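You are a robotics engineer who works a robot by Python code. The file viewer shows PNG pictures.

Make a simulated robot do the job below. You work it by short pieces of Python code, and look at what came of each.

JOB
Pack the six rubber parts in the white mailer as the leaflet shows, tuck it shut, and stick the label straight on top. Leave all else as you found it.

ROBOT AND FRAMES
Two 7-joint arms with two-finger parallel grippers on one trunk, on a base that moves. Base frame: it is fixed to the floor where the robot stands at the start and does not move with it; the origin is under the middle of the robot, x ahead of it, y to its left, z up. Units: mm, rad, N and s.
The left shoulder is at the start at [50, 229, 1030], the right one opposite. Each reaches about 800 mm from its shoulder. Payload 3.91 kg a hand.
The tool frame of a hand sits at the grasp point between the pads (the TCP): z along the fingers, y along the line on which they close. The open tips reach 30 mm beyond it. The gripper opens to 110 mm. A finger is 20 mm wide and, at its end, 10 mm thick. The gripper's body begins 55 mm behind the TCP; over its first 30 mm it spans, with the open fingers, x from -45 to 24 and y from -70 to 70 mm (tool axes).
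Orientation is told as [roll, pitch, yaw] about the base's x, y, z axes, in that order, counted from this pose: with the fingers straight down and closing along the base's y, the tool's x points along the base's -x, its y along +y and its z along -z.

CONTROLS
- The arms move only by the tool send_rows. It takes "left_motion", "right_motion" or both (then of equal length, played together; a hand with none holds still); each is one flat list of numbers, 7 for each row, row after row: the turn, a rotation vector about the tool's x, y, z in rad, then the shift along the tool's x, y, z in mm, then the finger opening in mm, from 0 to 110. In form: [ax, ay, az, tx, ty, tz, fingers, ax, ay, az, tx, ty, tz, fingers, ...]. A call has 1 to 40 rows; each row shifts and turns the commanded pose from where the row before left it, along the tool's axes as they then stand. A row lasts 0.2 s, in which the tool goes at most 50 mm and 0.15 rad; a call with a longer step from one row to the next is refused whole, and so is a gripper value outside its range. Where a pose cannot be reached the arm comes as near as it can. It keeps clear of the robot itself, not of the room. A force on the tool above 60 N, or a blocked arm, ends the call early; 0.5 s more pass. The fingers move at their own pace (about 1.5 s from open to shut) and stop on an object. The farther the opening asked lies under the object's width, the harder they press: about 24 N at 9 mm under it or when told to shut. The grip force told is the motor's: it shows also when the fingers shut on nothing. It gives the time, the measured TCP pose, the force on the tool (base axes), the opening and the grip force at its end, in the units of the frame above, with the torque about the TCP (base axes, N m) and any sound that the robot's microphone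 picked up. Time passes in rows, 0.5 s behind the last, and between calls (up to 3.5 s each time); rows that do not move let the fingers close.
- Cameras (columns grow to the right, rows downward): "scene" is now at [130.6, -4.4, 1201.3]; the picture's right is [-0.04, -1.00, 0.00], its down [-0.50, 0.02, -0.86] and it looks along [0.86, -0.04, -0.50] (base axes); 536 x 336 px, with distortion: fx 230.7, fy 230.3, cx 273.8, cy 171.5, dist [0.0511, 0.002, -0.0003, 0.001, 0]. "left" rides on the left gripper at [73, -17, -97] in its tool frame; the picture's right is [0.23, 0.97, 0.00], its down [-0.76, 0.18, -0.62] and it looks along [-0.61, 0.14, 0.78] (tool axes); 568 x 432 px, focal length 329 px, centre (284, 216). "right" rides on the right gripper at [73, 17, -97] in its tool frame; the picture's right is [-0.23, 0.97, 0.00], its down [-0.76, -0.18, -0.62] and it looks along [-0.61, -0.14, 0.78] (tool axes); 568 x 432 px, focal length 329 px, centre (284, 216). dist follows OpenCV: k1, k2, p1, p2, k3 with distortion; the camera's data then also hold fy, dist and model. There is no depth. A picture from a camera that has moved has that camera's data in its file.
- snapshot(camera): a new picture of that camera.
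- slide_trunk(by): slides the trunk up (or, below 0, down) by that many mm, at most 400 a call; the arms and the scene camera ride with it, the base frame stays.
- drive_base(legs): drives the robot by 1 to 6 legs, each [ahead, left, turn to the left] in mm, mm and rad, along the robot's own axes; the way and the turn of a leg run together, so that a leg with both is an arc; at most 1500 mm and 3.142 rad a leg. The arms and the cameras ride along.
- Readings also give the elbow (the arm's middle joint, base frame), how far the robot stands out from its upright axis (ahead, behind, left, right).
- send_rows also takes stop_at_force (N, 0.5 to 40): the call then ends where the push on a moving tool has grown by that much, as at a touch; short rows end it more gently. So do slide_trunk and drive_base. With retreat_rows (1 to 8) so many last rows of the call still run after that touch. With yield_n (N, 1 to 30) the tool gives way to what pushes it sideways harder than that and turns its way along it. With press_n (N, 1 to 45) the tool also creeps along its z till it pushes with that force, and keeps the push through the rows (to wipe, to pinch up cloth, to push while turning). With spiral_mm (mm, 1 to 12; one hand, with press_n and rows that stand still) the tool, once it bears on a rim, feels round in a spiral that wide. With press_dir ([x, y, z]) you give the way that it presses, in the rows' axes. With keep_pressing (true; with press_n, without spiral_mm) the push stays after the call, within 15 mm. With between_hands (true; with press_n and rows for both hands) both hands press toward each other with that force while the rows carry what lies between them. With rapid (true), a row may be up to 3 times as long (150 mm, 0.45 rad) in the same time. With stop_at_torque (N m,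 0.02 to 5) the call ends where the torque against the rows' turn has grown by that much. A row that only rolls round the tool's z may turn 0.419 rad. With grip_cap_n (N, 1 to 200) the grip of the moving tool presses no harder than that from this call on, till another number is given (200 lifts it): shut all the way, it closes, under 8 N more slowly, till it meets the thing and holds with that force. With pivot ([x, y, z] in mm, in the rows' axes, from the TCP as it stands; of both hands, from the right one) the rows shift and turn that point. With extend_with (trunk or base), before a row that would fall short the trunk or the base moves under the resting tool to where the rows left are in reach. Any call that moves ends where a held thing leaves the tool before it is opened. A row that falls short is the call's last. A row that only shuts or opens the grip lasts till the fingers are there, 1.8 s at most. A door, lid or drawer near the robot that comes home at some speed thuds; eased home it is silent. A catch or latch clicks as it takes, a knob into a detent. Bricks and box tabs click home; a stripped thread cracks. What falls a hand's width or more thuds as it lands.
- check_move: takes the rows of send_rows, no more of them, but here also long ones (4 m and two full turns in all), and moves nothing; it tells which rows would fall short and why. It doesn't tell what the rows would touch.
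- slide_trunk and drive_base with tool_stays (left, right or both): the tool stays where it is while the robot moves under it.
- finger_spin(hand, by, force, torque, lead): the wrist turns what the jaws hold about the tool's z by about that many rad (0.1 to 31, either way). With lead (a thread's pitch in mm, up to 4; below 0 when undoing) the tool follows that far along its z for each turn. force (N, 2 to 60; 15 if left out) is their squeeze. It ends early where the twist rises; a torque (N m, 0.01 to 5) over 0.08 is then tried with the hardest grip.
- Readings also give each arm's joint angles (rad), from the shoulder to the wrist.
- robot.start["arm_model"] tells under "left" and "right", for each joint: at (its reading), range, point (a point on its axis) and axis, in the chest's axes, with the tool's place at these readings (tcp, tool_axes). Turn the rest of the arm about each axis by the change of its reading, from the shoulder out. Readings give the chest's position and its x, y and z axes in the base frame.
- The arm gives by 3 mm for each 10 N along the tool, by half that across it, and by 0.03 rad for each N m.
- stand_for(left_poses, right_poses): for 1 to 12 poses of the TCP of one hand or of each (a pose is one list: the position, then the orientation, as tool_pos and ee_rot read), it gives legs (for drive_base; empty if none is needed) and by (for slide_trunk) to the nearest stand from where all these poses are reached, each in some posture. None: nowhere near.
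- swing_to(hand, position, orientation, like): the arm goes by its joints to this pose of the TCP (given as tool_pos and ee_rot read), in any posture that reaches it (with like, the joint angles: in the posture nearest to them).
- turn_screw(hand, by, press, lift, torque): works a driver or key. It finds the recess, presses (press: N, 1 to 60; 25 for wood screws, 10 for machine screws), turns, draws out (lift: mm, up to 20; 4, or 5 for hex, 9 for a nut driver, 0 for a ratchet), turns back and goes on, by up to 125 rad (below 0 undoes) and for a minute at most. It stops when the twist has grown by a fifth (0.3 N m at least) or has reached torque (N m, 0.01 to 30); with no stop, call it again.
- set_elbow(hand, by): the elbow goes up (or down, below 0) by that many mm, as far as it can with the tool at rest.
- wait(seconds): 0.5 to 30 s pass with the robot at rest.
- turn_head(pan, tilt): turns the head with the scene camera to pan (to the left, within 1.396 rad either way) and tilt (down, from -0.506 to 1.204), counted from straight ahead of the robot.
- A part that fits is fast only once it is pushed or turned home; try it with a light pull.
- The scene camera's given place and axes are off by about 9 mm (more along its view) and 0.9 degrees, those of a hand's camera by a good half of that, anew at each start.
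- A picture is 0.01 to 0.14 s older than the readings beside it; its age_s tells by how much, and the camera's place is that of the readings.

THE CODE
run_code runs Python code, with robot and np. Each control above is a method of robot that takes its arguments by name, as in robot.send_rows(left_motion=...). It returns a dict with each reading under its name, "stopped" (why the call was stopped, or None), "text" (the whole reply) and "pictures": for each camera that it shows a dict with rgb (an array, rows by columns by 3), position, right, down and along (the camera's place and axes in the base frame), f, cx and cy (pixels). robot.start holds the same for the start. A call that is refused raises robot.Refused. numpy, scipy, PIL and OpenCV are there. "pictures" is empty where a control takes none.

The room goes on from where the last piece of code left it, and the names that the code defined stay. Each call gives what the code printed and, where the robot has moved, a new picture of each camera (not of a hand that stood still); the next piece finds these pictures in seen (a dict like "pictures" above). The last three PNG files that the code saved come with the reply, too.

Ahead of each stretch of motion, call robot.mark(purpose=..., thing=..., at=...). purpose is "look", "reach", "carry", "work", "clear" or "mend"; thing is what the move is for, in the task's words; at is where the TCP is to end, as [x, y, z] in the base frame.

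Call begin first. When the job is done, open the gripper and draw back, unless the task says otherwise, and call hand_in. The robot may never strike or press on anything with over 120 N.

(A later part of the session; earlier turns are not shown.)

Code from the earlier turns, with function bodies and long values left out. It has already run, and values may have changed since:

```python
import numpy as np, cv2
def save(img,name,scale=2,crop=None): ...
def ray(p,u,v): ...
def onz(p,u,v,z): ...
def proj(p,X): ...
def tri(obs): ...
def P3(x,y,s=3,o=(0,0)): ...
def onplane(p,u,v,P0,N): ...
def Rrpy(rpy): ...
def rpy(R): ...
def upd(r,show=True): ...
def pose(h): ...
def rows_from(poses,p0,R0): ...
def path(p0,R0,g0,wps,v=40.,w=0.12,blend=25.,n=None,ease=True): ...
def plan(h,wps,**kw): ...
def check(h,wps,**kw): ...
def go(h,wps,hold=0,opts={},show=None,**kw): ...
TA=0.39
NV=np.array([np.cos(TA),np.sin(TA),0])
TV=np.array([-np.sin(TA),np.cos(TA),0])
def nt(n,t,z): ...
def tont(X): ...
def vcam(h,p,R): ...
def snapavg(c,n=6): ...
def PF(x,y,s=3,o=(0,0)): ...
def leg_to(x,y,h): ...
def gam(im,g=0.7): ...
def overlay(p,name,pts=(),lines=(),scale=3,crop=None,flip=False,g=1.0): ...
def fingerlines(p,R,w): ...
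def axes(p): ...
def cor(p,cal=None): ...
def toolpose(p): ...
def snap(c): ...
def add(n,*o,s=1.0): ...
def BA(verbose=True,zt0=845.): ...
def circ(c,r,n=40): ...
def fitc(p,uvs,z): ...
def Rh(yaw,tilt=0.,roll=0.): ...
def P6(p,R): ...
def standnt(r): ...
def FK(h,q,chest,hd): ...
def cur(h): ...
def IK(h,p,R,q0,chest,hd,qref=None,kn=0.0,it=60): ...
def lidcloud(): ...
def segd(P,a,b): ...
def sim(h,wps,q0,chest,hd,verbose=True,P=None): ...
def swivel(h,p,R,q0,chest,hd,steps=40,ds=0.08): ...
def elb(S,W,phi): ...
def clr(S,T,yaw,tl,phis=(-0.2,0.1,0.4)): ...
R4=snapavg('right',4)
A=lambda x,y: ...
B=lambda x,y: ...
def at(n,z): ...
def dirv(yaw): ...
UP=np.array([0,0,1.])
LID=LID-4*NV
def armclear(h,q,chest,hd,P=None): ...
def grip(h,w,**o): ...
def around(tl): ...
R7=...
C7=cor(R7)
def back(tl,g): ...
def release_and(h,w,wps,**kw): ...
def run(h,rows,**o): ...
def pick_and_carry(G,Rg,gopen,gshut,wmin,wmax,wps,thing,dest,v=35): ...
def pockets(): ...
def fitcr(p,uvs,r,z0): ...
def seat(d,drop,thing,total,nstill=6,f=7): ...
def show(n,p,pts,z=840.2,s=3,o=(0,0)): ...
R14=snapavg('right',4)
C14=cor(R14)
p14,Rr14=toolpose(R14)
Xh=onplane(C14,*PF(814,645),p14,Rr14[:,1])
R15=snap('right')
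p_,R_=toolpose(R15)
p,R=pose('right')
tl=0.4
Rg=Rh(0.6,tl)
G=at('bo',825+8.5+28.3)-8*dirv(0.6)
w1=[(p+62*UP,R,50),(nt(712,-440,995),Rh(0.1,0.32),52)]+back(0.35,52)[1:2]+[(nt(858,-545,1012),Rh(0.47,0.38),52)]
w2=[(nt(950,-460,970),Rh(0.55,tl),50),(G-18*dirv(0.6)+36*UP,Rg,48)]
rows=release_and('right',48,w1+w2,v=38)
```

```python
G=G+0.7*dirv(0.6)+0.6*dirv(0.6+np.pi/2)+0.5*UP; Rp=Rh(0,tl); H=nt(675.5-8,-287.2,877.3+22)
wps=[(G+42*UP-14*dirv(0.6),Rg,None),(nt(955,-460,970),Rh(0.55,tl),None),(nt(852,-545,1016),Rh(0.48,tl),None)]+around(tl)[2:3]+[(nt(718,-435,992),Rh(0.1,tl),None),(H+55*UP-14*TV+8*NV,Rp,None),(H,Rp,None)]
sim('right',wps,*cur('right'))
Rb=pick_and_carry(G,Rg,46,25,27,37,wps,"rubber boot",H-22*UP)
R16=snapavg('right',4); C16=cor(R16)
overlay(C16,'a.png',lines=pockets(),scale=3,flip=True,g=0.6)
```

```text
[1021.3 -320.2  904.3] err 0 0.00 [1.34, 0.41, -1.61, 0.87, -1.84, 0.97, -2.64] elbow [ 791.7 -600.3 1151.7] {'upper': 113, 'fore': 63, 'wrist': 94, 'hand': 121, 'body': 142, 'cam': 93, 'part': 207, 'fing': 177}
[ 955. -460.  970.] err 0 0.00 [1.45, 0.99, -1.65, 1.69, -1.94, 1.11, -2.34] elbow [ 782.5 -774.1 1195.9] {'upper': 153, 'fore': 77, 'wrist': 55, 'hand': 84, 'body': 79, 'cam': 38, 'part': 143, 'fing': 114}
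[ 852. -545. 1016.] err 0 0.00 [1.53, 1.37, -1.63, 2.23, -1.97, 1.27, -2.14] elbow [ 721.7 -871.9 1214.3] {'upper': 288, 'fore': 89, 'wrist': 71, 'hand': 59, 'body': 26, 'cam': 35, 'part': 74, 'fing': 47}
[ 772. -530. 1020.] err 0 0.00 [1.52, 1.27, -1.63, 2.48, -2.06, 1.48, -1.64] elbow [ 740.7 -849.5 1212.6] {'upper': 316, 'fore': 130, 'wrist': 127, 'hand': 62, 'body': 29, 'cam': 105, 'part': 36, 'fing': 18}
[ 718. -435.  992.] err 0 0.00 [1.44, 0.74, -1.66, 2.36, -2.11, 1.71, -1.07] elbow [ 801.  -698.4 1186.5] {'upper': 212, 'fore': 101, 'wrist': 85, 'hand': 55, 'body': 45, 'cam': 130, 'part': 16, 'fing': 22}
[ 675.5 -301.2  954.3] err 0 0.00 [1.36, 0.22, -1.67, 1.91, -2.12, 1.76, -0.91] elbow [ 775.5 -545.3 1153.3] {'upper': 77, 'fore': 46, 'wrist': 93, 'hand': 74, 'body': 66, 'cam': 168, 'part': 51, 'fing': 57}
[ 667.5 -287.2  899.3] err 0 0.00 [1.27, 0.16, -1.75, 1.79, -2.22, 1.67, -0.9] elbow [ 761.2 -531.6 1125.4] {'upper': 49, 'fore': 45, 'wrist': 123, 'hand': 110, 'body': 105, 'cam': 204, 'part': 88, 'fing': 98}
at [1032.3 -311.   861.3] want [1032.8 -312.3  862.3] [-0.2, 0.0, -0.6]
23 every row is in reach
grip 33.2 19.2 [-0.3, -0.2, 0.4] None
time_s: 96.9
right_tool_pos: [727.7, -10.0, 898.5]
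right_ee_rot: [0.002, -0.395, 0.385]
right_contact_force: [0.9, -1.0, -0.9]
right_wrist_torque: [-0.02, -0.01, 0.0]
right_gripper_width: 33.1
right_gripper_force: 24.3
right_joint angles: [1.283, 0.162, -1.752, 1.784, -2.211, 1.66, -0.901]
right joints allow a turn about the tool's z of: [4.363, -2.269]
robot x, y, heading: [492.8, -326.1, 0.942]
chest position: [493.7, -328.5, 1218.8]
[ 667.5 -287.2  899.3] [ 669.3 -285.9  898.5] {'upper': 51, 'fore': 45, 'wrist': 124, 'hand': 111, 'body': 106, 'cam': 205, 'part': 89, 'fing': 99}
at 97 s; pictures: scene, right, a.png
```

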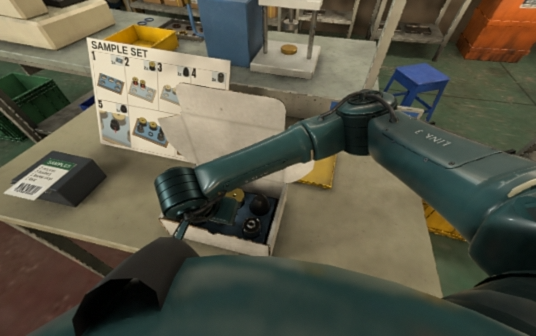

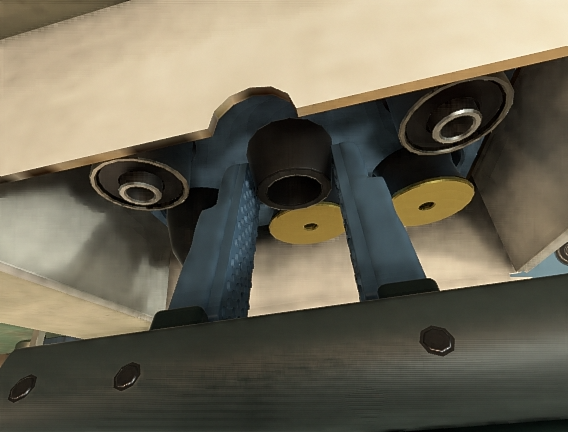

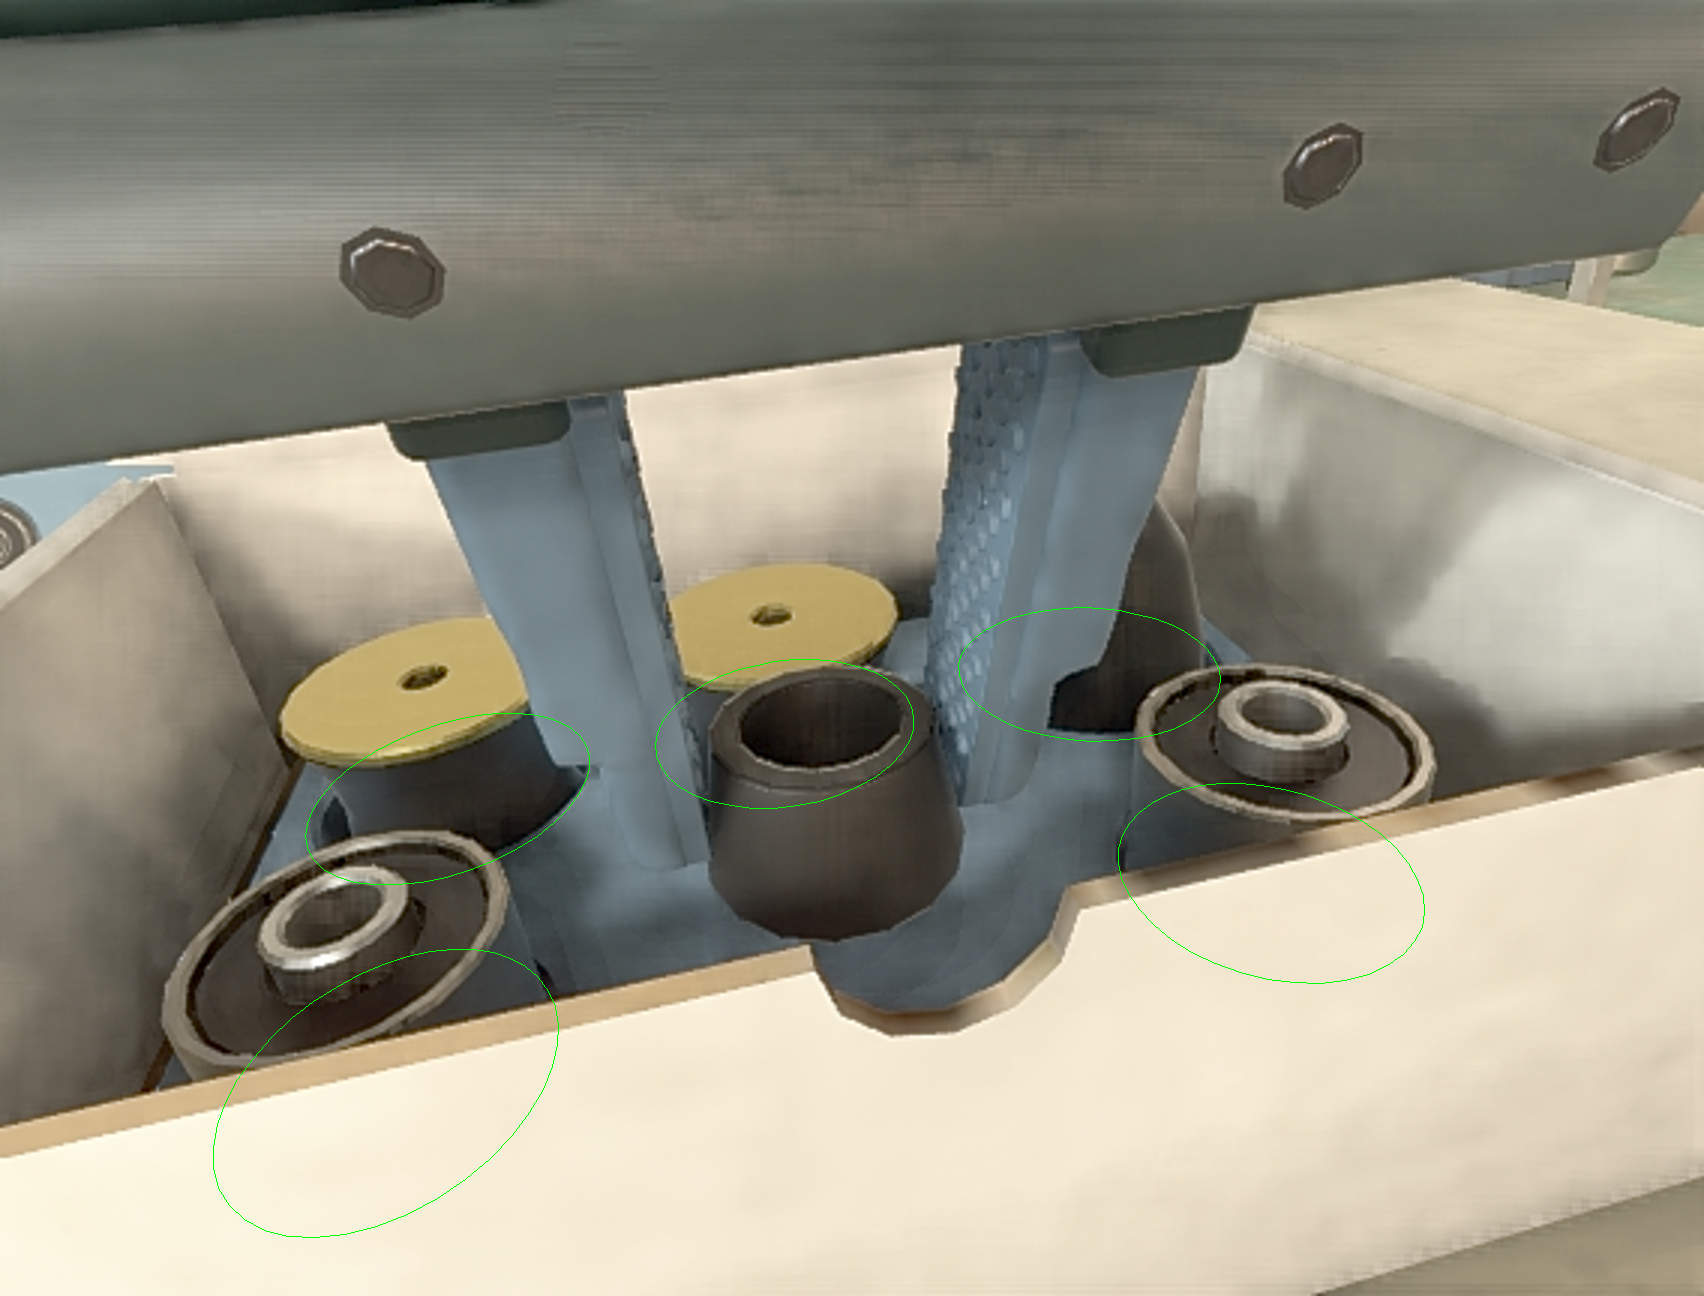

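```python
p16,Rr16=toolpose(R16)
Xh=onplane(C16,*PF(822,718),p16,Rr16[:,1]); print('boot top',Rr16.T@(Xh-p16),tont(Xh))
for z in(869,870,871):
    b1=onz(C16,*PF(335,912),z);b2=onz(C16,*PF(1283,713),z); print(z,tont(b1),tont(b2),np.linalg.norm(b1-b2))
d=(onz(C16,*PF(335,912),870)+onz(C16,*PF(1283,713),870))/2-Xh; d[2]=0; print(tont(d))
if np.linalg.norm(d)<7:
    seat(d,6,"rubber boot",22,nstill=6,f=4)
    R17=snap('right')
    save(gam(R17['rgb'][::-1,::-1],0.6),'a.png',2)
    p_,R_=toolpose(R17); print('boot top',tont(onplane(cor(R17),*PF(822,718),p_,R_[:,1])))
```

```text
boot top [-0.2  0.  13.8] [ 673.7 -285.5  886.6]
869 [ 676.9 -219.6  869. ] [ 677.6 -356.1  869. ] 136.47637530490346
870 [ 675.7 -220.2  870. ] [ 676.4 -355.1  870. ] 134.92538695810083
871 [ 674.4 -220.8  871. ] [ 675.1 -354.1  871. ] 133.37439861129823
[ 2.4 -2.2  0. ]
time_s: 99.0
right_tool_pos: [731.5, -12.2, 879.7]
right_ee_rot: [0.002, -0.395, 0.385]
right_contact_force: [-0.3, 0.8, 0.2]
right_mean force: [-0.11, 0.18, -0.26]
right_wrist_torque: [0.02, 0.02, -0.01]
right_gripper_width: 33.1
right_gripper_force: 23.4
right_joint angles: [1.255, 0.166, -1.784, 1.759, -2.246, 1.623, -0.901]
right joints allow a turn about the tool's z of: [4.363, -2.269]
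robot x, y, heading: [492.8, -326.1, 0.942]
chest position: [493.7, -328.5, 1218.8]
went [  2.7  -3.5 -18.8] [ 671.9 -289.4  879.7] None torque nt [ 26.1  10.9 -10. ]
boot top [ 676.9 -287.6  866.7]
at 99 s; pictures: scene, right, a.png
```

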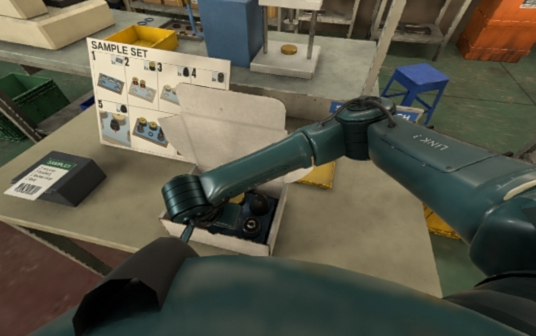

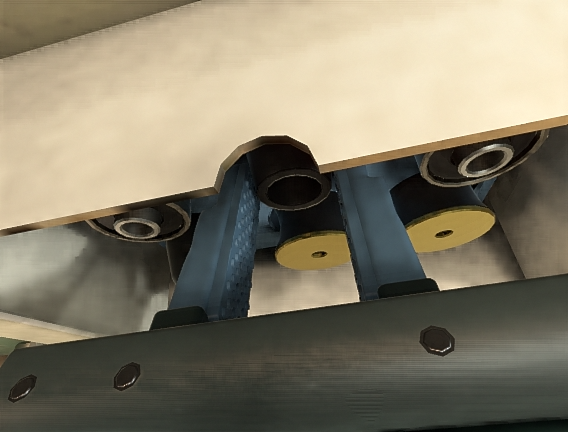

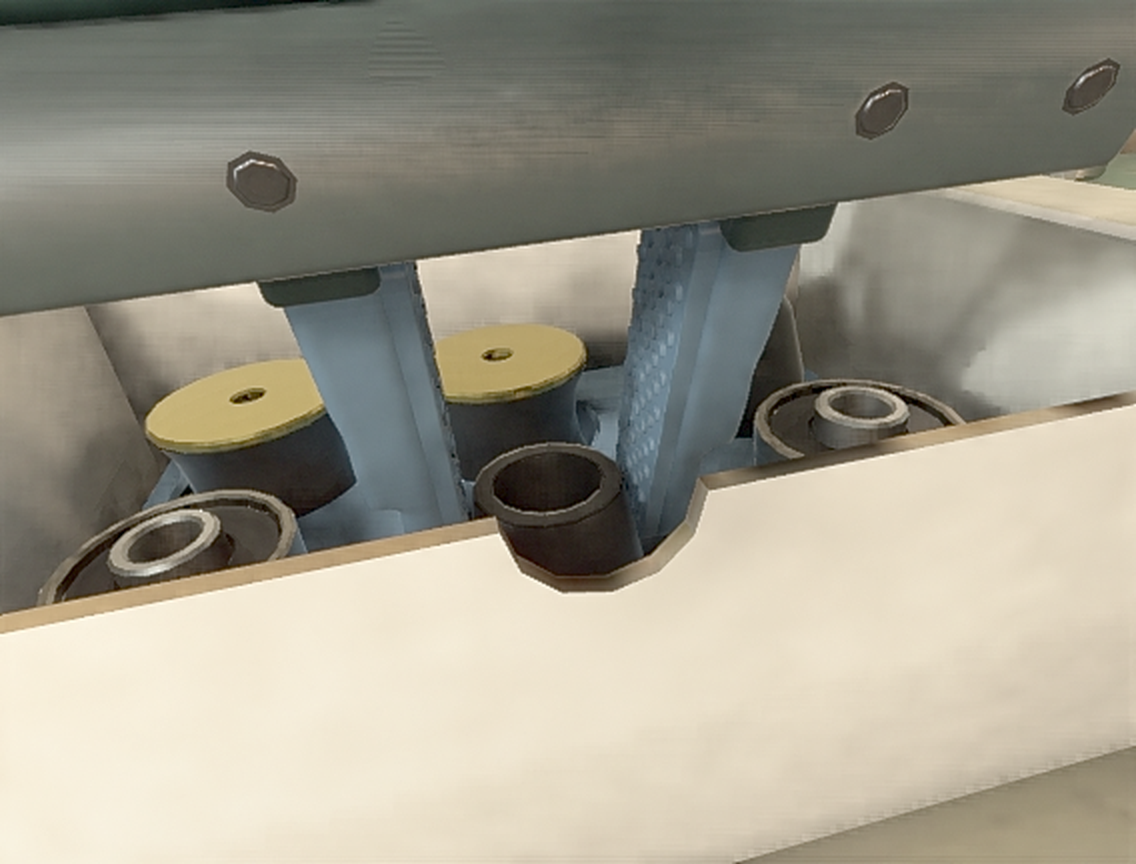

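```python
seat(nt(0,0,0),2.5,"rubber boot",5,nstill=3,f=5)
R17=snap('right')
save(gam(R17['rgb'][::-1,::-1],0.6),'a.png',2)
p_,R_=toolpose(R17); print('boot top',tont(onplane(cor(R17),*PF(822,718),p_,R_[:,1])))
```

```text
time_s: 100.4
right_tool_pos: [729.5, -12.6, 876.4]
right_ee_rot: [0.0, -0.401, 0.386]
right_contact_force: [-2.0, -2.0, 4.3]
right_mean force: [-1.2, -1.65, 3.45]
right_wrist_torque: [-0.06, -0.08, -0.06]
right_gripper_width: 33.1
right_gripper_force: 23.7
right_joint angles: [1.25, 0.161, -1.791, 1.752, -2.253, 1.62, -0.897]
right joints allow a turn about the tool's z of: [4.363, -2.269]
robot x, y, heading: [492.8, -326.1, 0.942]
chest position: [493.4, -328.9, 1218.8]
went [-2.   0.4 -3.3] [ 669.9 -289.   876.4] None torque nt [-85.9 -51.2 -60. ]
boot top [ 674.7 -286.2  864.1]
at 100 s; pictures: scene, right, a.png
```

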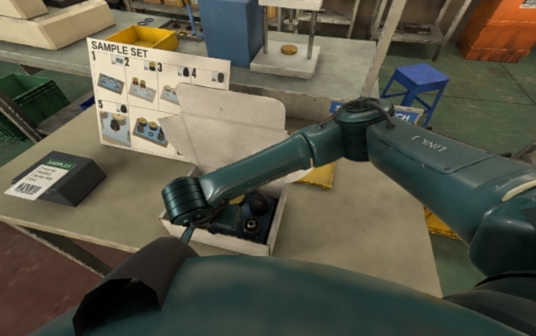

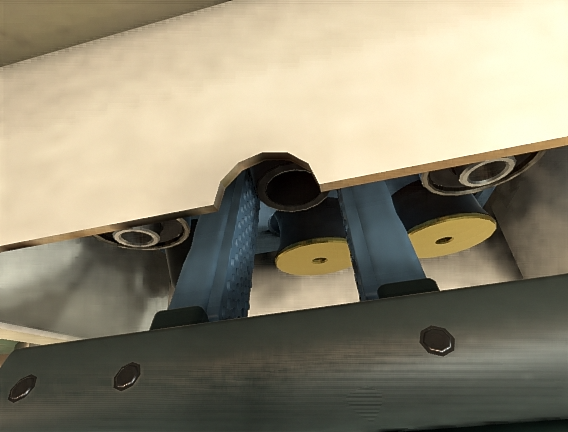

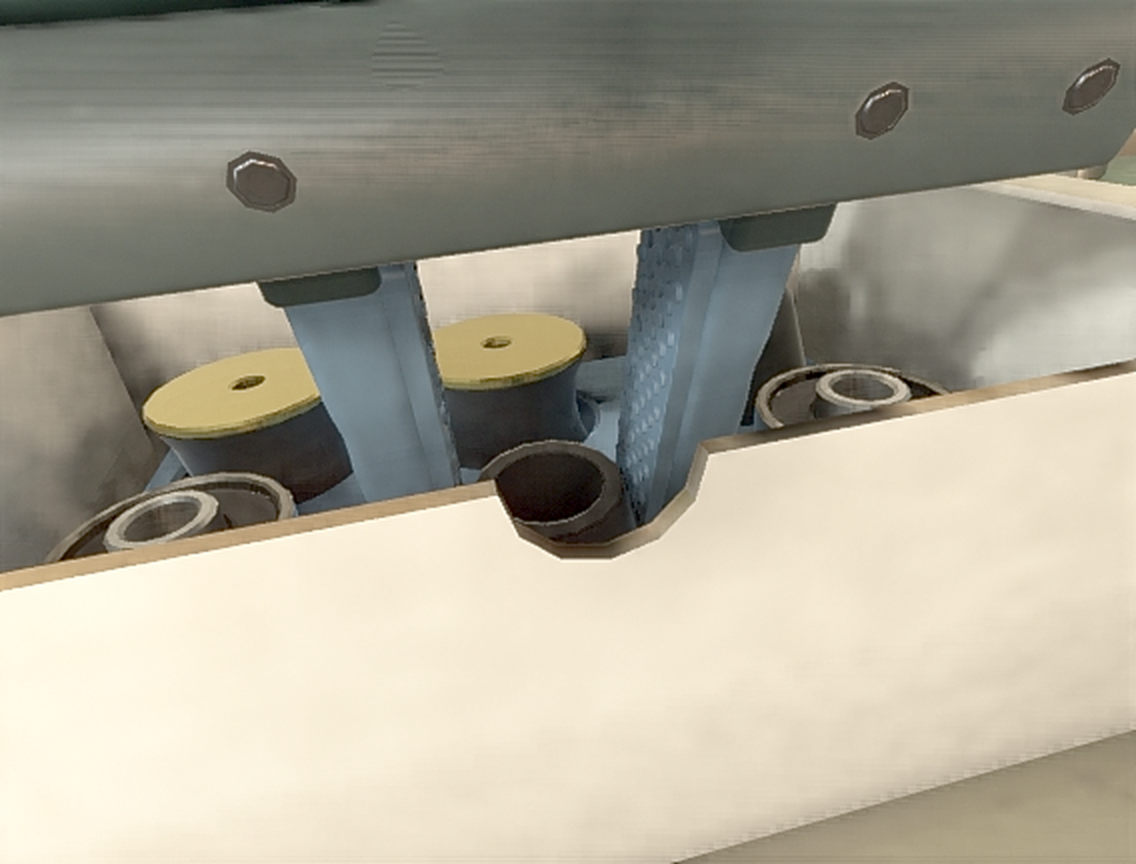

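```python
def onn(p,uv,n): return tont(onplane(cor(p),*uv,nt(n,0,0),NV))
for n_ in(789.5,791.5):
    print('n',n_)
    for nm,p,uv in[('R4 crease top',R4,PF(738,730)),('R4 crease bot',R4,PF(775,960)),('R7 crease',R7,PF(1385,340)),('R7 crease bot',R7,PF(1368,500)),('R4 fold end',R4,PF(708,690)),('R4 fold mid',R4,PF(290,582)),
       ('R4 hinge',R4,PF(600,915)),('R4 wing1',R4,PF(994,849)),('R4 wing2',R4,PF(969,952)),('R4 wing root',R4,PF(735,720)),('R4 wing c1',R4,PF(880,978)),('R4 wing c2',R4,PF(810,979)),('R4 flap top',R4,PF(450,420)),('R4 flap corner',R4,PF(640,490)),('R4 flap side',R4,PF(688,570)),('R7 Lcrease',R7,PF(62,735)),('R7 Lcrease2',R7,PF(5,640)),('R7 hinge',R7,PF(1240,525)),('R7 hingeL',R7,PF(250,705))]:
        print('  ',nm,onn(p,uv,n_))
for uv in[(1330,830),(1450,940),(1560,1085)]: print('R7 right foot',tont(onz(C7,*PF(*uv),825)))
for uv in[(1450,865),(1190,590)]: print('R14 right inner top',tont(onz(C14,*PF(*uv),897)))
for uv in[(1520,885),(213,1192),(1574,870)]: print('R14 front',tont(onz(C14,*PF(*uv),897)))
save(gam(R4['rgb'][::-1,::-1],2.0),'a.png',6,(60,120,350,345))
```

```text
n 789.5
   R4 crease top [ 789.5 -402.8 1053.2]
   R4 crease bot [ 789.5 -404.4  909.5]
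   R7 crease [ 789.5 -399.4  932.1]
   R7 crease bot [ 789.5 -401.7  901.9]
   R4 fold end [ 789.5 -396.7 1066.4]
   R4 fold mid [ 789.5 -283.  1061.2]
   R4 hinge [ 789.5 -333.8  894.5]
   R4 wing1 [ 789.5 -466.4 1033.6]
   R4 wing2 [ 789.5 -467.2  969.4]
   R4 wing root [ 789.5 -402.4 1057.2]
   R4 wing c1 [ 789.5 -442.   925.7]
   R4 wing c2 [ 789.5 -417.1  902.3]
   R4 flap top [ 789.5 -353.2 1130.4]
   R4 flap corner [ 789.5 -390.  1124.5]
   R4 flap side [ 789.5 -397.  1106. ]
   R7 Lcrease [ 789.5 -171.9  900.1]
   R7 Lcrease2 [ 789.5 -171.6  917.4]
   R7 hinge [ 789.5 -375.2  901.3]
   R7 hingeL [ 789.5 -199.8  899.6]
n 791.5
   R4 crease top [ 791.5 -401.7 1049.8]
   R4 crease bot [ 791.5 -403.3  903.5]
   R7 crease [ 791.5 -401.   931.5]
   R7 crease bot [ 791.5 -403.4  900.9]
   R4 fold end [ 791.5 -395.5 1063.2]
   R4 fold mid [ 791.5 -279.7 1057.9]
   R4 hinge [ 791.5 -331.5  888.3]
   R4 wing1 [ 791.5 -466.4 1029.8]
   R4 wing2 [ 791.5 -467.2  964.5]
   R4 wing root [ 791.5 -401.3 1053.9]
   R4 wing c1 [ 791.5 -441.6  920. ]
   R4 wing c2 [ 791.5 -416.3  896.2]
   R4 flap top [ 791.5 -351.2 1128.3]
   R4 flap corner [ 791.5 -388.7 1122.3]
   R4 flap side [ 791.5 -395.7 1103.5]
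   R7 Lcrease [ 791.5 -170.5  899.1]
   R7 Lcrease2 [ 791.5 -170.2  916.7]
   R7 hinge [ 791.5 -376.5  900.3]
   R7 hingeL [ 791.5 -198.9  898.6]
R7 right foot [ 784.2 -402.9  825. ]
R7 right foot [ 749.5 -404.5  825. ]
R7 right foot [ 717.8 -398.9  825. ]
R14 right inner top [ 627.1 -404.9  897. ]
R14 right inner top [ 677.  -405.6  897. ]
R14 front [ 623.5 -409.1  897. ]
R14 front [ 623.9 -298.7  897. ]
R14 front [ 623.7 -414.8  897. ]
at 100 s; pictures: a.png
```

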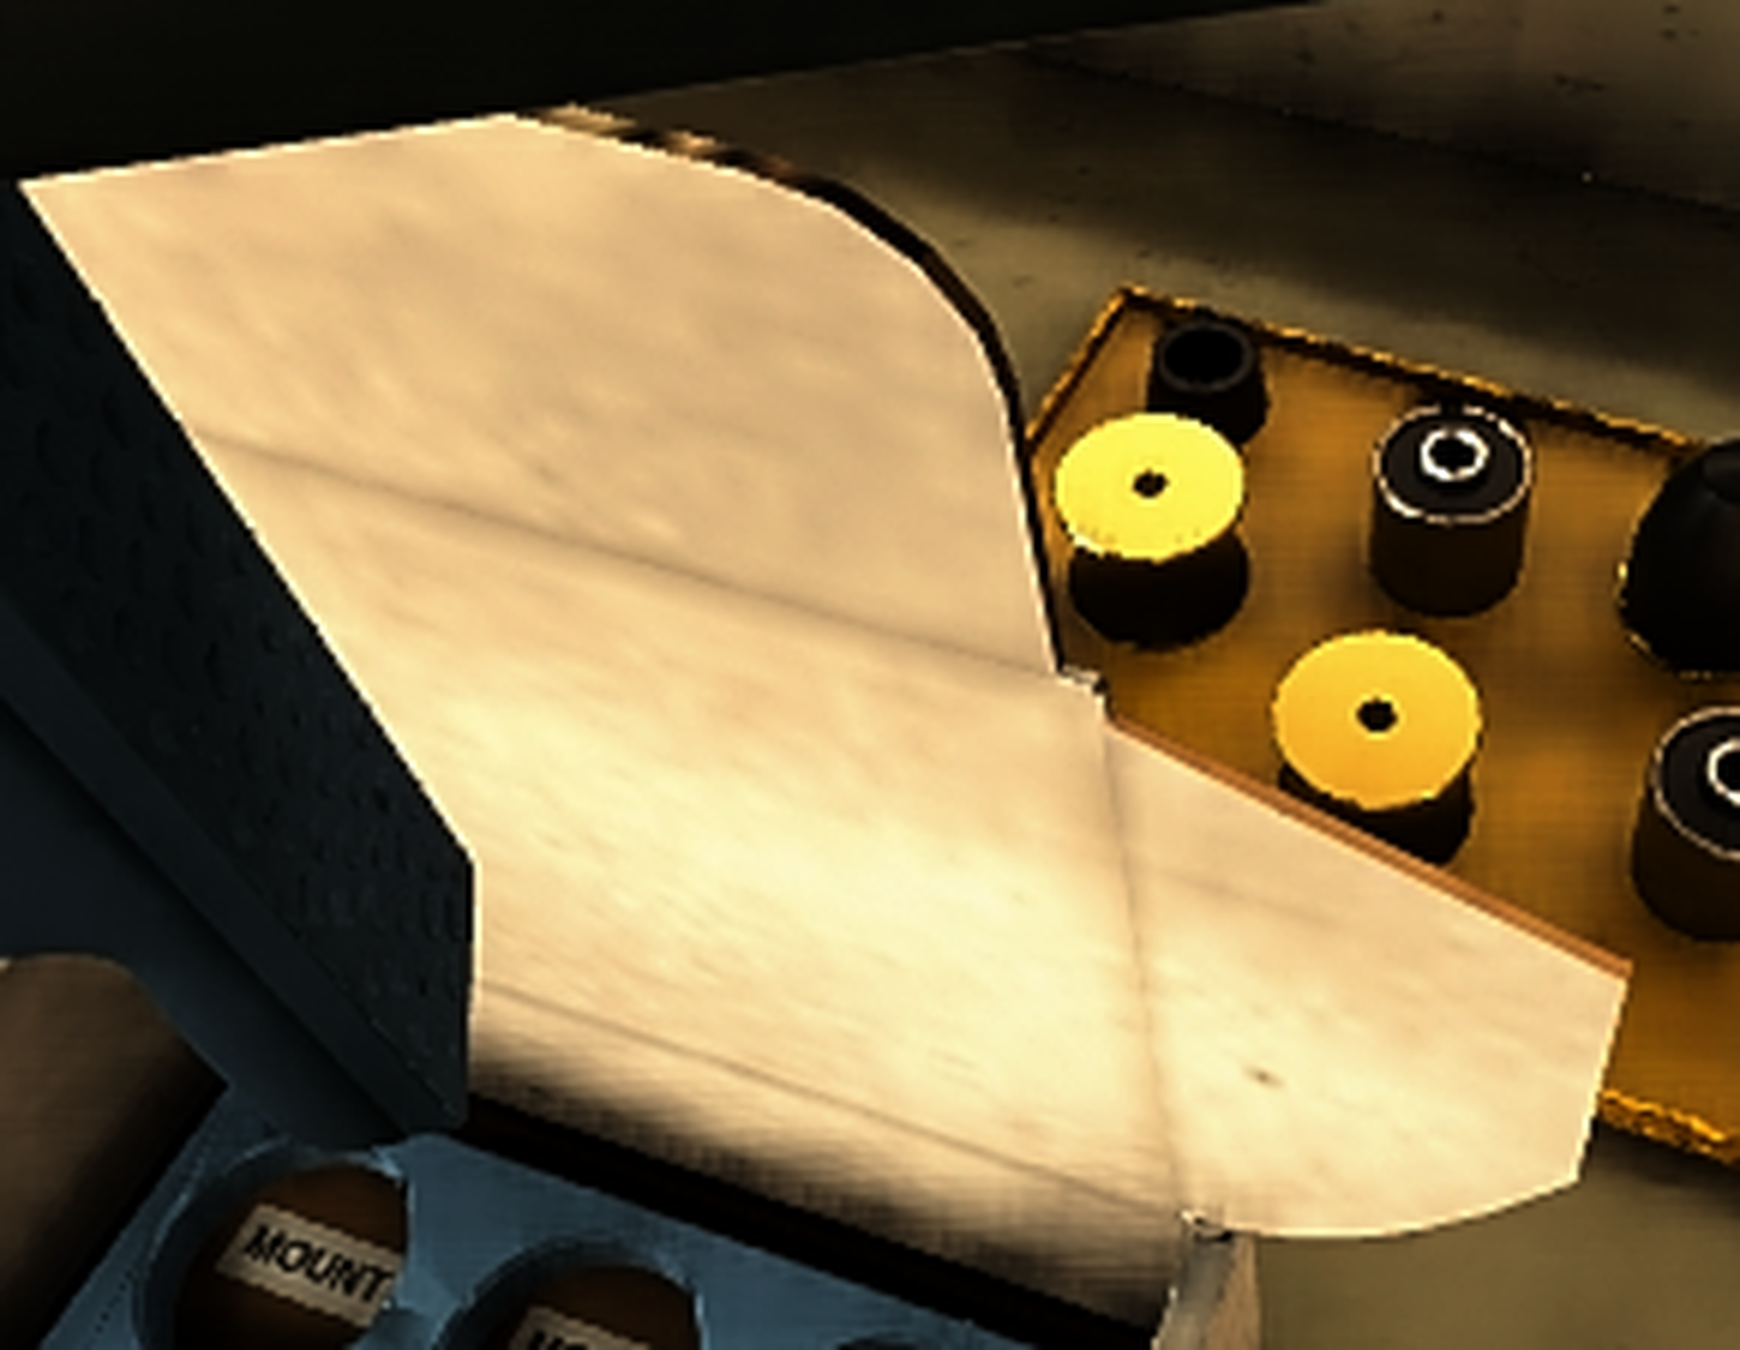

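```python
def wingpose(side,th,psi,tau,a,zT,play=3.,gap=None,C=None):
    """side=+1 right wing, -1 left wing (mirrored). th fold angle, psi hand yaw (for right), a = tip distance from crease"""
    C=C if C is not None else (nt(791.5,-402.5,0) if side>0 else nt(791.5,-171.5,0))
    dl=th+psi-np.pi/2
    amin=a-9.4*np.cos(tau)
    lo=min(amin*np.tan(dl),64*np.sin(dl))-1.5; hi=max(amin*np.tan(dl),64*np.sin(dl))+1.5
    g=gap or hi-lo+play
    cen=lo+g/2   # outer pad touches the wing
    R=Rh(side*psi,tau); d=dirv(side*psi); l=dirv(side*psi+np.pi/2)*side
    T=C-a*d+cen*l+zT*UP
    return T-26.8*R[:,2],R,g
D=np.radians
def wingpath(side,psi0,thmax,C=None):
    out=[]
    for f in np.linspace(0,1,9):
        th=thmax*f
        psi=np.interp(th,[0,D(30),D(85),D(130)],[psi0,psi0-0.05,0.08,-0.05])
        tau=np.interp(th,[0,D(40),D(110)],[0.62,0.6,0.42]); a=np.interp(th,[0,D(70),D(110)],[27,29,42])
        out.append(wingpose(side,th,psi,tau,a,1002,C=C))
    return out
WP=wingpath(1,1.0,D(110))
for p_,R_,g_ in WP: print(tont(p_),np.round(rpy(R_)-[0,0,TA],2).tolist(),round(g_,1))
p0,R0_,g0=WP[0]; pre=wingpose(1,0,1.0,0.62,27,1002,gap=g0+16); 
pre_p=p0-58*R0_[:,2]
p,R=pose('right')
app=[(p+60*UP,R,44),(nt(690,-390,1010),Rh(0.25,0.42),44),(nt(715,-480,1075),Rh(0.75,0.55),44),(pre_p+10*UP,R0_,g0+16)]
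print(tont(pre_p))
LIDONLY=np.array([q for q in LID if -400<tont(q)[1]<-170])
sim('right',app+[(p0,R0_,g0+12)]+WP[1:],*cur('right'),P=LIDONLY)
check('right',app+[(p0,R0_,g0+12)]+WP[1:])
```

```text
[ 787.  -450.2 1023.8] [0.0, -0.62, 1.0] 28.2
[ 778.5 -445.4 1023.9] [0.0, -0.61, 0.98] 20.9
[ 770.1 -440.1 1024. ] [0.0, -0.61, 0.95] 12.0
[ 761.8 -434.  1024.2] [-0.0, -0.6, 0.77] 9.4
[ 755.5 -425.8 1024.7] [0.0, -0.56, 0.55] 8.4
[ 751.4 -416.5 1025.2] [-0.0, -0.53, 0.34] 7.5
[ 746.  -407.  1025.6] [0.0, -0.49, 0.12] 6.4
[ 741.8 -396.1 1026.1] [-0.0, -0.46, 0.05] 11.4
[ 738.4 -384.  1026.5] [-0.0, -0.42, 0.01] 15.9
[ 768.8 -478.6 1071. ]
[ 669.9 -289.   936.4] err 0 0.00 [1.34, 0.18, -1.7, 1.85, -2.15, 1.73, -0.9] elbow [ 767.7 -533.  1146. ] {'upper': 79, 'fore': 48, 'wrist': 124, 'hand': 111, 'body': 106, 'cam': 205, 'part': 89, 'fing': 98}
[ 690. -390. 1010.] err 0 0.00 [1.5, 0.56, -1.64, 2.32, -2.06, 1.73, -1.1] elbow [ 803.3 -643.2 1196.7] {'upper': 104, 'fore': 57, 'wrist': 120, 'hand': 93, 'body': 84, 'cam': 187, 'part': 69, 'fing': 74}
[ 715. -480. 1075.] err 49 0.14 [1.66, 1.19, -1.56, 2.51, -2.0, 1.43, -1.84] elbow [ 753.7 -830.6 1230.3] {'upper': 227, 'fore': 125, 'wrist': 126, 'hand': 80, 'body': 70, 'cam': 165, 'part': 45, 'fing': 47}
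[ 768.8 -478.6 1081. ] err 0 0.00 [1.63, 1.36, -1.56, 2.49, -1.92, 1.13, -2.38] elbow [ 721.8 -871.7 1224.2] {'upper': 340, 'fore': 165, 'wrist': 163, 'hand': 93, 'body': 78, 'cam': 170, 'part': 51, 'fing': 50}
[ 787.  -450.2 1023.8] err 0 0.00 [1.5, 1.24, -1.66, 2.38, -2.15, 1.03, -2.29] elbow [ 746.1 -841.7 1208.4] {'upper': 337, 'fore': 117, 'wrist': 114, 'hand': 60, 'body': 50, 'cam': 143, 'part': 20, 'fing': 23}
[ 778.5 -445.4 1023.9] err 0 0.00 [1.5, 1.21, -1.66, 2.4, -2.18, 1.07, -2.22] elbow [ 751.8 -833.4 1207.6] {'upper': 334, 'fore': 115, 'wrist': 109, 'hand': 58, 'body': 50, 'cam': 143, 'part': 17, 'fing': 26}
[ 770.1 -440.1 1024. ] err 0 0.00 [1.5, 1.17, -1.66, 2.42, -2.2, 1.12, -2.15] elbow [ 758.1 -823.6 1206.7] {'upper': 330, 'fore': 114, 'wrist': 106, 'hand': 57, 'body': 50, 'cam': 143, 'part': 14, 'fing': 32}
[ 761.8 -434.  1024.2] err 0 0.00 [1.49, 1.06, -1.65, 2.44, -2.28, 1.29, -1.88] elbow [ 773.5 -795.1 1203.3] {'upper': 316, 'fore': 113, 'wrist': 101, 'hand': 55, 'body': 48, 'cam': 142, 'part': 13, 'fing': 32}
[ 755.5 -425.8 1024.7] err 0 0.00 [1.49, 0.92, -1.63, 2.41, -2.26, 1.49, -1.61] elbow [ 789.6 -754.4 1200.9] {'upper': 290, 'fore': 107, 'wrist': 95, 'hand': 51, 'body': 44, 'cam': 139, 'part': 12, 'fing': 31}
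[ 751.4 -416.5 1025.2] err 0 0.00 [1.48, 0.79, -1.6, 2.35, -2.19, 1.65, -1.38] elbow [ 799.1 -715.3 1198.3] {'upper': 261, 'fore': 102, 'wrist': 90, 'hand': 46, 'body': 40, 'cam': 136, 'part': 11, 'fing': 28}
[ 746.  -407.  1025.6] err 0 0.00 [1.47, 0.68, -1.57, 2.27, -2.11, 1.78, -1.17] elbow [ 803.  -680.6 1194.3] {'upper': 230, 'fore': 93, 'wrist': 89, 'hand': 45, 'body': 39, 'cam': 136, 'part': 12, 'fing': 26}
[ 741.8 -396.1 1026.1] err 0 0.00 [1.47, 0.62, -1.55, 2.21, -2.06, 1.81, -1.1] elbow [ 803.5 -663.4 1192.2] {'upper': 214, 'fore': 86, 'wrist': 89, 'hand': 45, 'body': 40, 'cam': 138, 'part': 17, 'fing': 28}
[ 738.4 -384.  1026.5] err 0 0.00 [1.46, 0.58, -1.53, 2.16, -2.02, 1.82, -1.07] elbow [ 803.1 -649.5 1190.6] {'upper': 200, 'fore': 79, 'wrist': 88, 'hand': 45, 'body': 40, 'cam': 138, 'part': 21, 'fing': 31}
23 right hand would fall short: row 8, 9, 10 (row 8: joint 4 at its end (1 is at the shoulder); short by 13.0 mm and 0.052 rad; another posture of the arm reaches the last pose; with extend_with the robot looks for a place from which the rows are in reach)
at 100 s; pictures: scene
```

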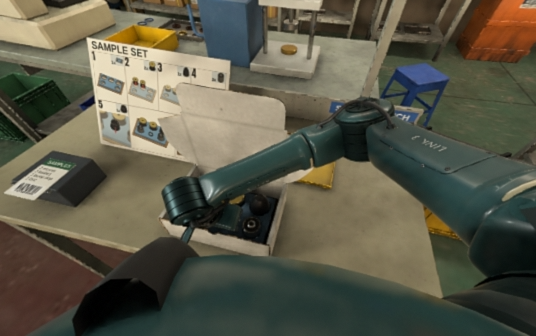

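```python
app=[(p+62*UP,R,44),(nt(705,-365,1015),Rh(0.2,0.42),44),(nt(748,-440,1078),Rh(0.65,0.52),44),(nt(777,-468,1072),R0_,44)]
sim('right',app+[(p0,R0_,g0+12)],*cur('right'),P=LIDONLY)
rows=release_and('right',42,app,v=35)
if rows:
    robot.mark(purpose="reach",thing="mailer's right side flap",at=list(p0))
    run('right',rows); print(tont(app[-1][0]))
    R18=snapavg('right',3); S5=snapavg('scene',4)
    def wingoutline(side,th=0.,lid=0.,C=None):
        tc=-402.5 if side>0 else -171.5
        out=[]
        for w,s in[(0,0),(14,3),(39,26),(64,71),(64,134),(0,158),(0,0)]:
            f=w*np.sin(th)   # in front of the lid
            out.append(nt(791-s*np.sin(lid)-f*np.cos(lid),tc-side*w*np.cos(th),899+s*np.cos(lid)-f*np.sin(lid)))
        return out
    overlay(cor(R18),'a.png',lines=[wingoutline(1)],scale=3,flip=True,g=1.3)
    save(gam(S5['rgb'],0.6),'b.png',8,(150,150,310,270))
```

```text
[ 669.9 -289.   938.4] err 0 0.00 [1.34, 0.18, -1.7, 1.85, -2.14, 1.73, -0.9] elbow [ 768. -533. 1147.] {'upper': 79, 'fore': 47, 'wrist': 124, 'hand': 111, 'body': 106, 'cam': 205, 'part': 89, 'fing': 98}
[ 705. -365. 1015.] err 0 0.00 [1.5, 0.5, -1.61, 2.2, -2.04, 1.74, -1.12] elbow [ 802.  -626.2 1198.4] {'upper': 108, 'fore': 56, 'wrist': 110, 'hand': 78, 'body': 65, 'cam': 173, 'part': 54, 'fing': 57}
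[ 748. -440. 1078.] err 0 0.00 [1.64, 1.0, -1.54, 2.45, -1.99, 1.49, -1.77] elbow [ 781.5 -777.3 1232.1] {'upper': 216, 'fore': 104, 'wrist': 110, 'hand': 61, 'body': 53, 'cam': 150, 'part': 26, 'fing': 40}
[ 777. -468. 1072.] err 0 0.00 [1.58, 1.32, -1.55, 2.45, -1.96, 1.12, -2.36] elbow [ 731.1 -861.2 1220.4] {'upper': 321, 'fore': 144, 'wrist': 139, 'hand': 70, 'body': 61, 'cam': 153, 'part': 28, 'fing': 40}
[ 787.  -450.2 1023.8] err 0 0.00 [1.47, 1.24, -1.63, 2.38, -2.15, 1.03, -2.3] elbow [ 745.8 -842.  1205.8] {'upper': 337, 'fore': 117, 'wrist': 114, 'hand': 60, 'body': 50, 'cam': 143, 'part': 20, 'fing': 23}
14 every row is in reach
time_s: 104.1
right_tool_pos: [898.6, -136.8, 1070.4]
right_ee_rot: [0.006, -0.622, 1.387]
right_contact_force: [0.4, 0.1, -0.6]
right_wrist_torque: [0.0, 0.02, -0.01]
right_gripper_width: 44.2
right_gripper_force: 0.1
right_joint angles: [1.58, 1.321, -1.555, 2.44, -1.963, 1.108, -2.372]
right joints allow a turn about the tool's z of: [5.411, -0.524]
robot x, y, heading: [492.8, -326.1, 0.942]
chest position: [493.7, -328.6, 1218.8]
[ 779.1 -468.2 1070.4]
[ 777. -468. 1072.]
at 104 s; pictures: scene, right, a.png, b.png
```

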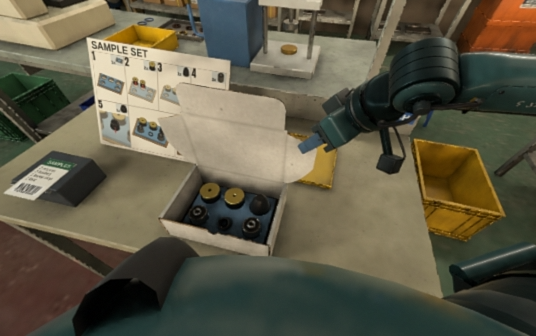

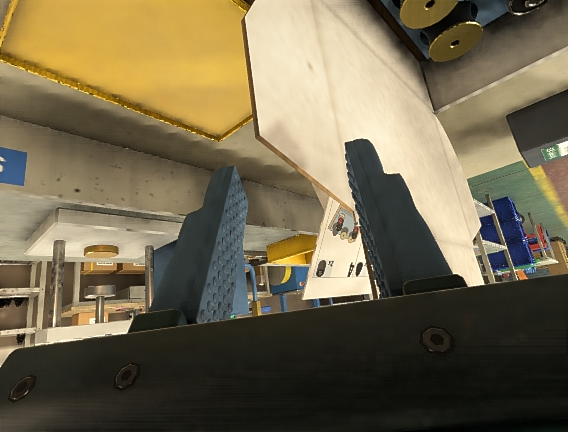

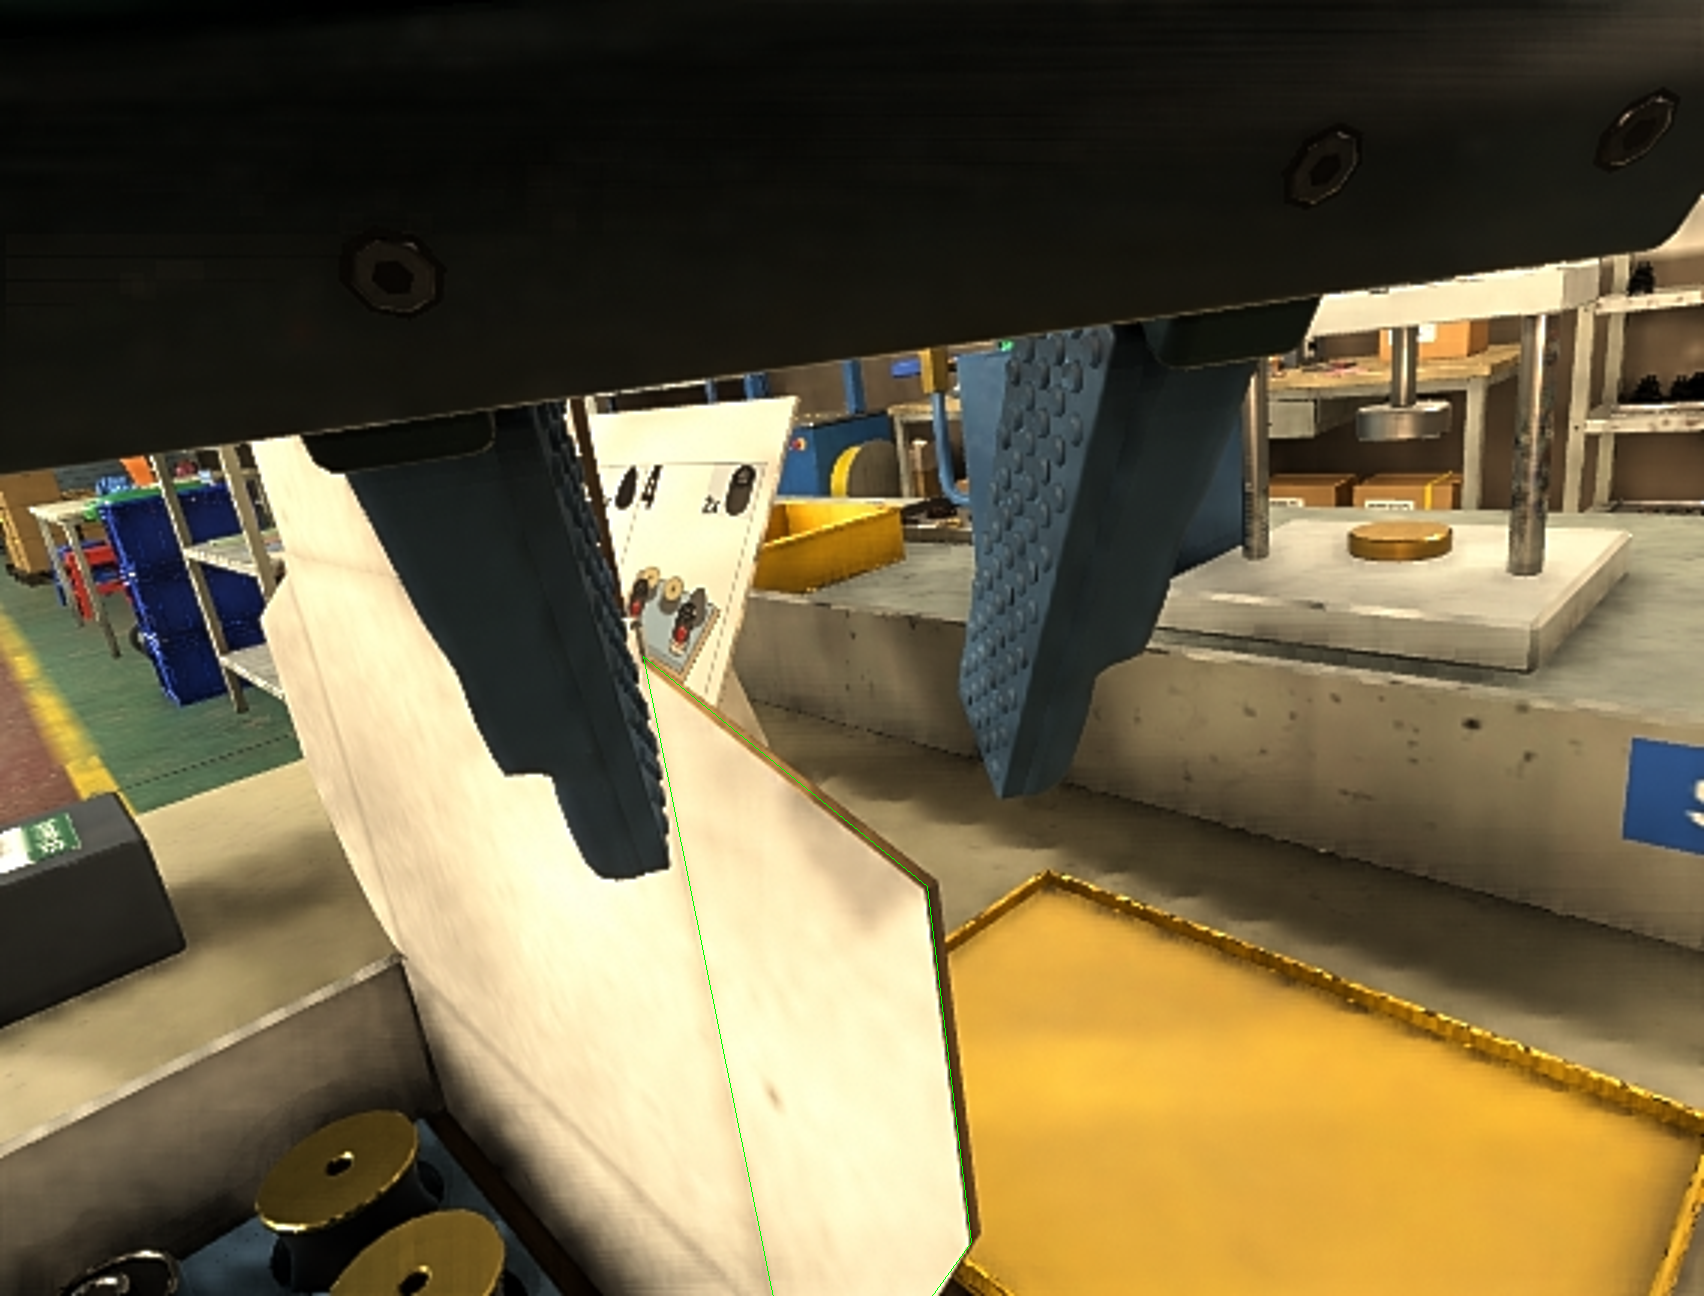

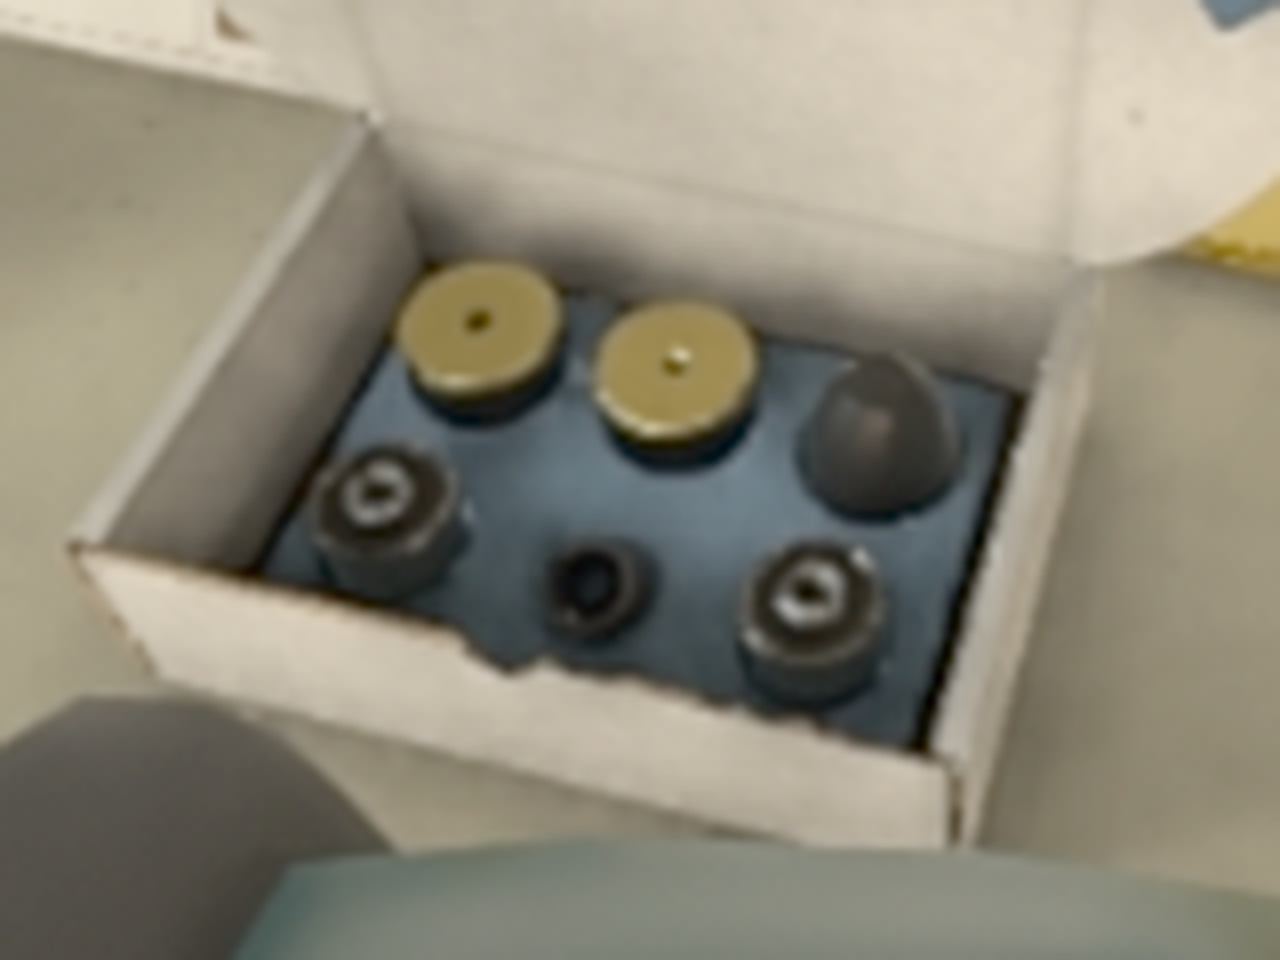

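```python
def wingpath(side,psi0,thmax,C=None,n=13,tau0=0.62):
    out=[]
    for f in np.linspace(0,1,n):
        th=thmax*f
        psi=np.interp(th,[0,D(22),D(90),D(135)],[psi0,psi0-0.02,0.10,-0.05])
        tau=np.interp(th,[0,D(40),D(110)],[tau0,tau0-0.02,0.42]); a=np.interp(th,[0,D(70),D(110)],[27,29,42])
        g=wingpose(side,th,psi,tau,a,1002,C=C)[2]
        g=11. if g<12.5 else (max(g,15.) )
        out.append(wingpose(side,th,psi,tau,a,1002,C=C,gap=g))
    return out
WP=wingpath(1,1.0,D(110))
print([round(w[2]) for w in WP])
p,R=pose('right')
a_=path(p,R,44,[(WP[0][0]-3*dirv(1.0+np.pi/2),WP[0][1],WP[0][2]+8)],n=4)
rows=rows_from(a_+WP,p,R)
rr=np.array(rows).reshape(-1,7); print(np.linalg.norm(rr[:,:3],axis=1).max(),np.linalg.norm(rr[:,3:6],axis=1).max())
c=robot.check_move(right_motion=rows); print(c['text'])
if 'every row' in c['text'] and np.linalg.norm(rr[:,:3],axis=1).max()<0.15:
    robot.mark(purpose="work",thing="mailer's right side flap",at=list(WP[-1][0]))
    run('right',rows+[0,0,0,0,0,0,rows[-1]]*2)
    R19=snapavg('right',2); S6=snapavg('scene',3)
    overlay(cor(R19),'a.png',lines=[wingoutline(1,D(110))],scale=3,flip=True,g=1.0)
    overlay(cor(S6),'b.png',lines=[wingoutline(1,D(110)),wingoutline(-1)],scale=6,crop=(130,60,350,270))
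```

```text
[28, 23, 17, 15, 11, 11, 11, 11, 11, 11, 11, 15, 16]
0.1209439235442746 16.495436086146128
every row is in reach
time_s: 107.0
right_tool_pos: [861.5, -105.4, 1021.7]
right_ee_rot: [0.002, -0.564, 0.947]
right_contact_force: [0.4, -1.2, 0.9]
right_wrist_torque: [0.03, 0.02, 0.03]
right_gripper_width: 11.2
right_gripper_force: 1.1
right_joint angles: [1.438, 0.92, -1.599, 2.41, -2.288, 1.503, -1.625]
right joints allow a turn about the tool's z of: [5.236, -1.92]
robot x, y, heading: [492.9, -326.1, 0.942]
chest position: [493.9, -330.5, 1222.0]
stopped in row 13 (right hand): the held thing left the tool; the commanded pose is now the measured one
STOPPED stopped in row 13 (right hand): the held thing left the tool; the commanded pose is now the measured one
[ 756.7 -425.  1021.7]
at 107 s; pictures: scene, right, a.png, b.png
```

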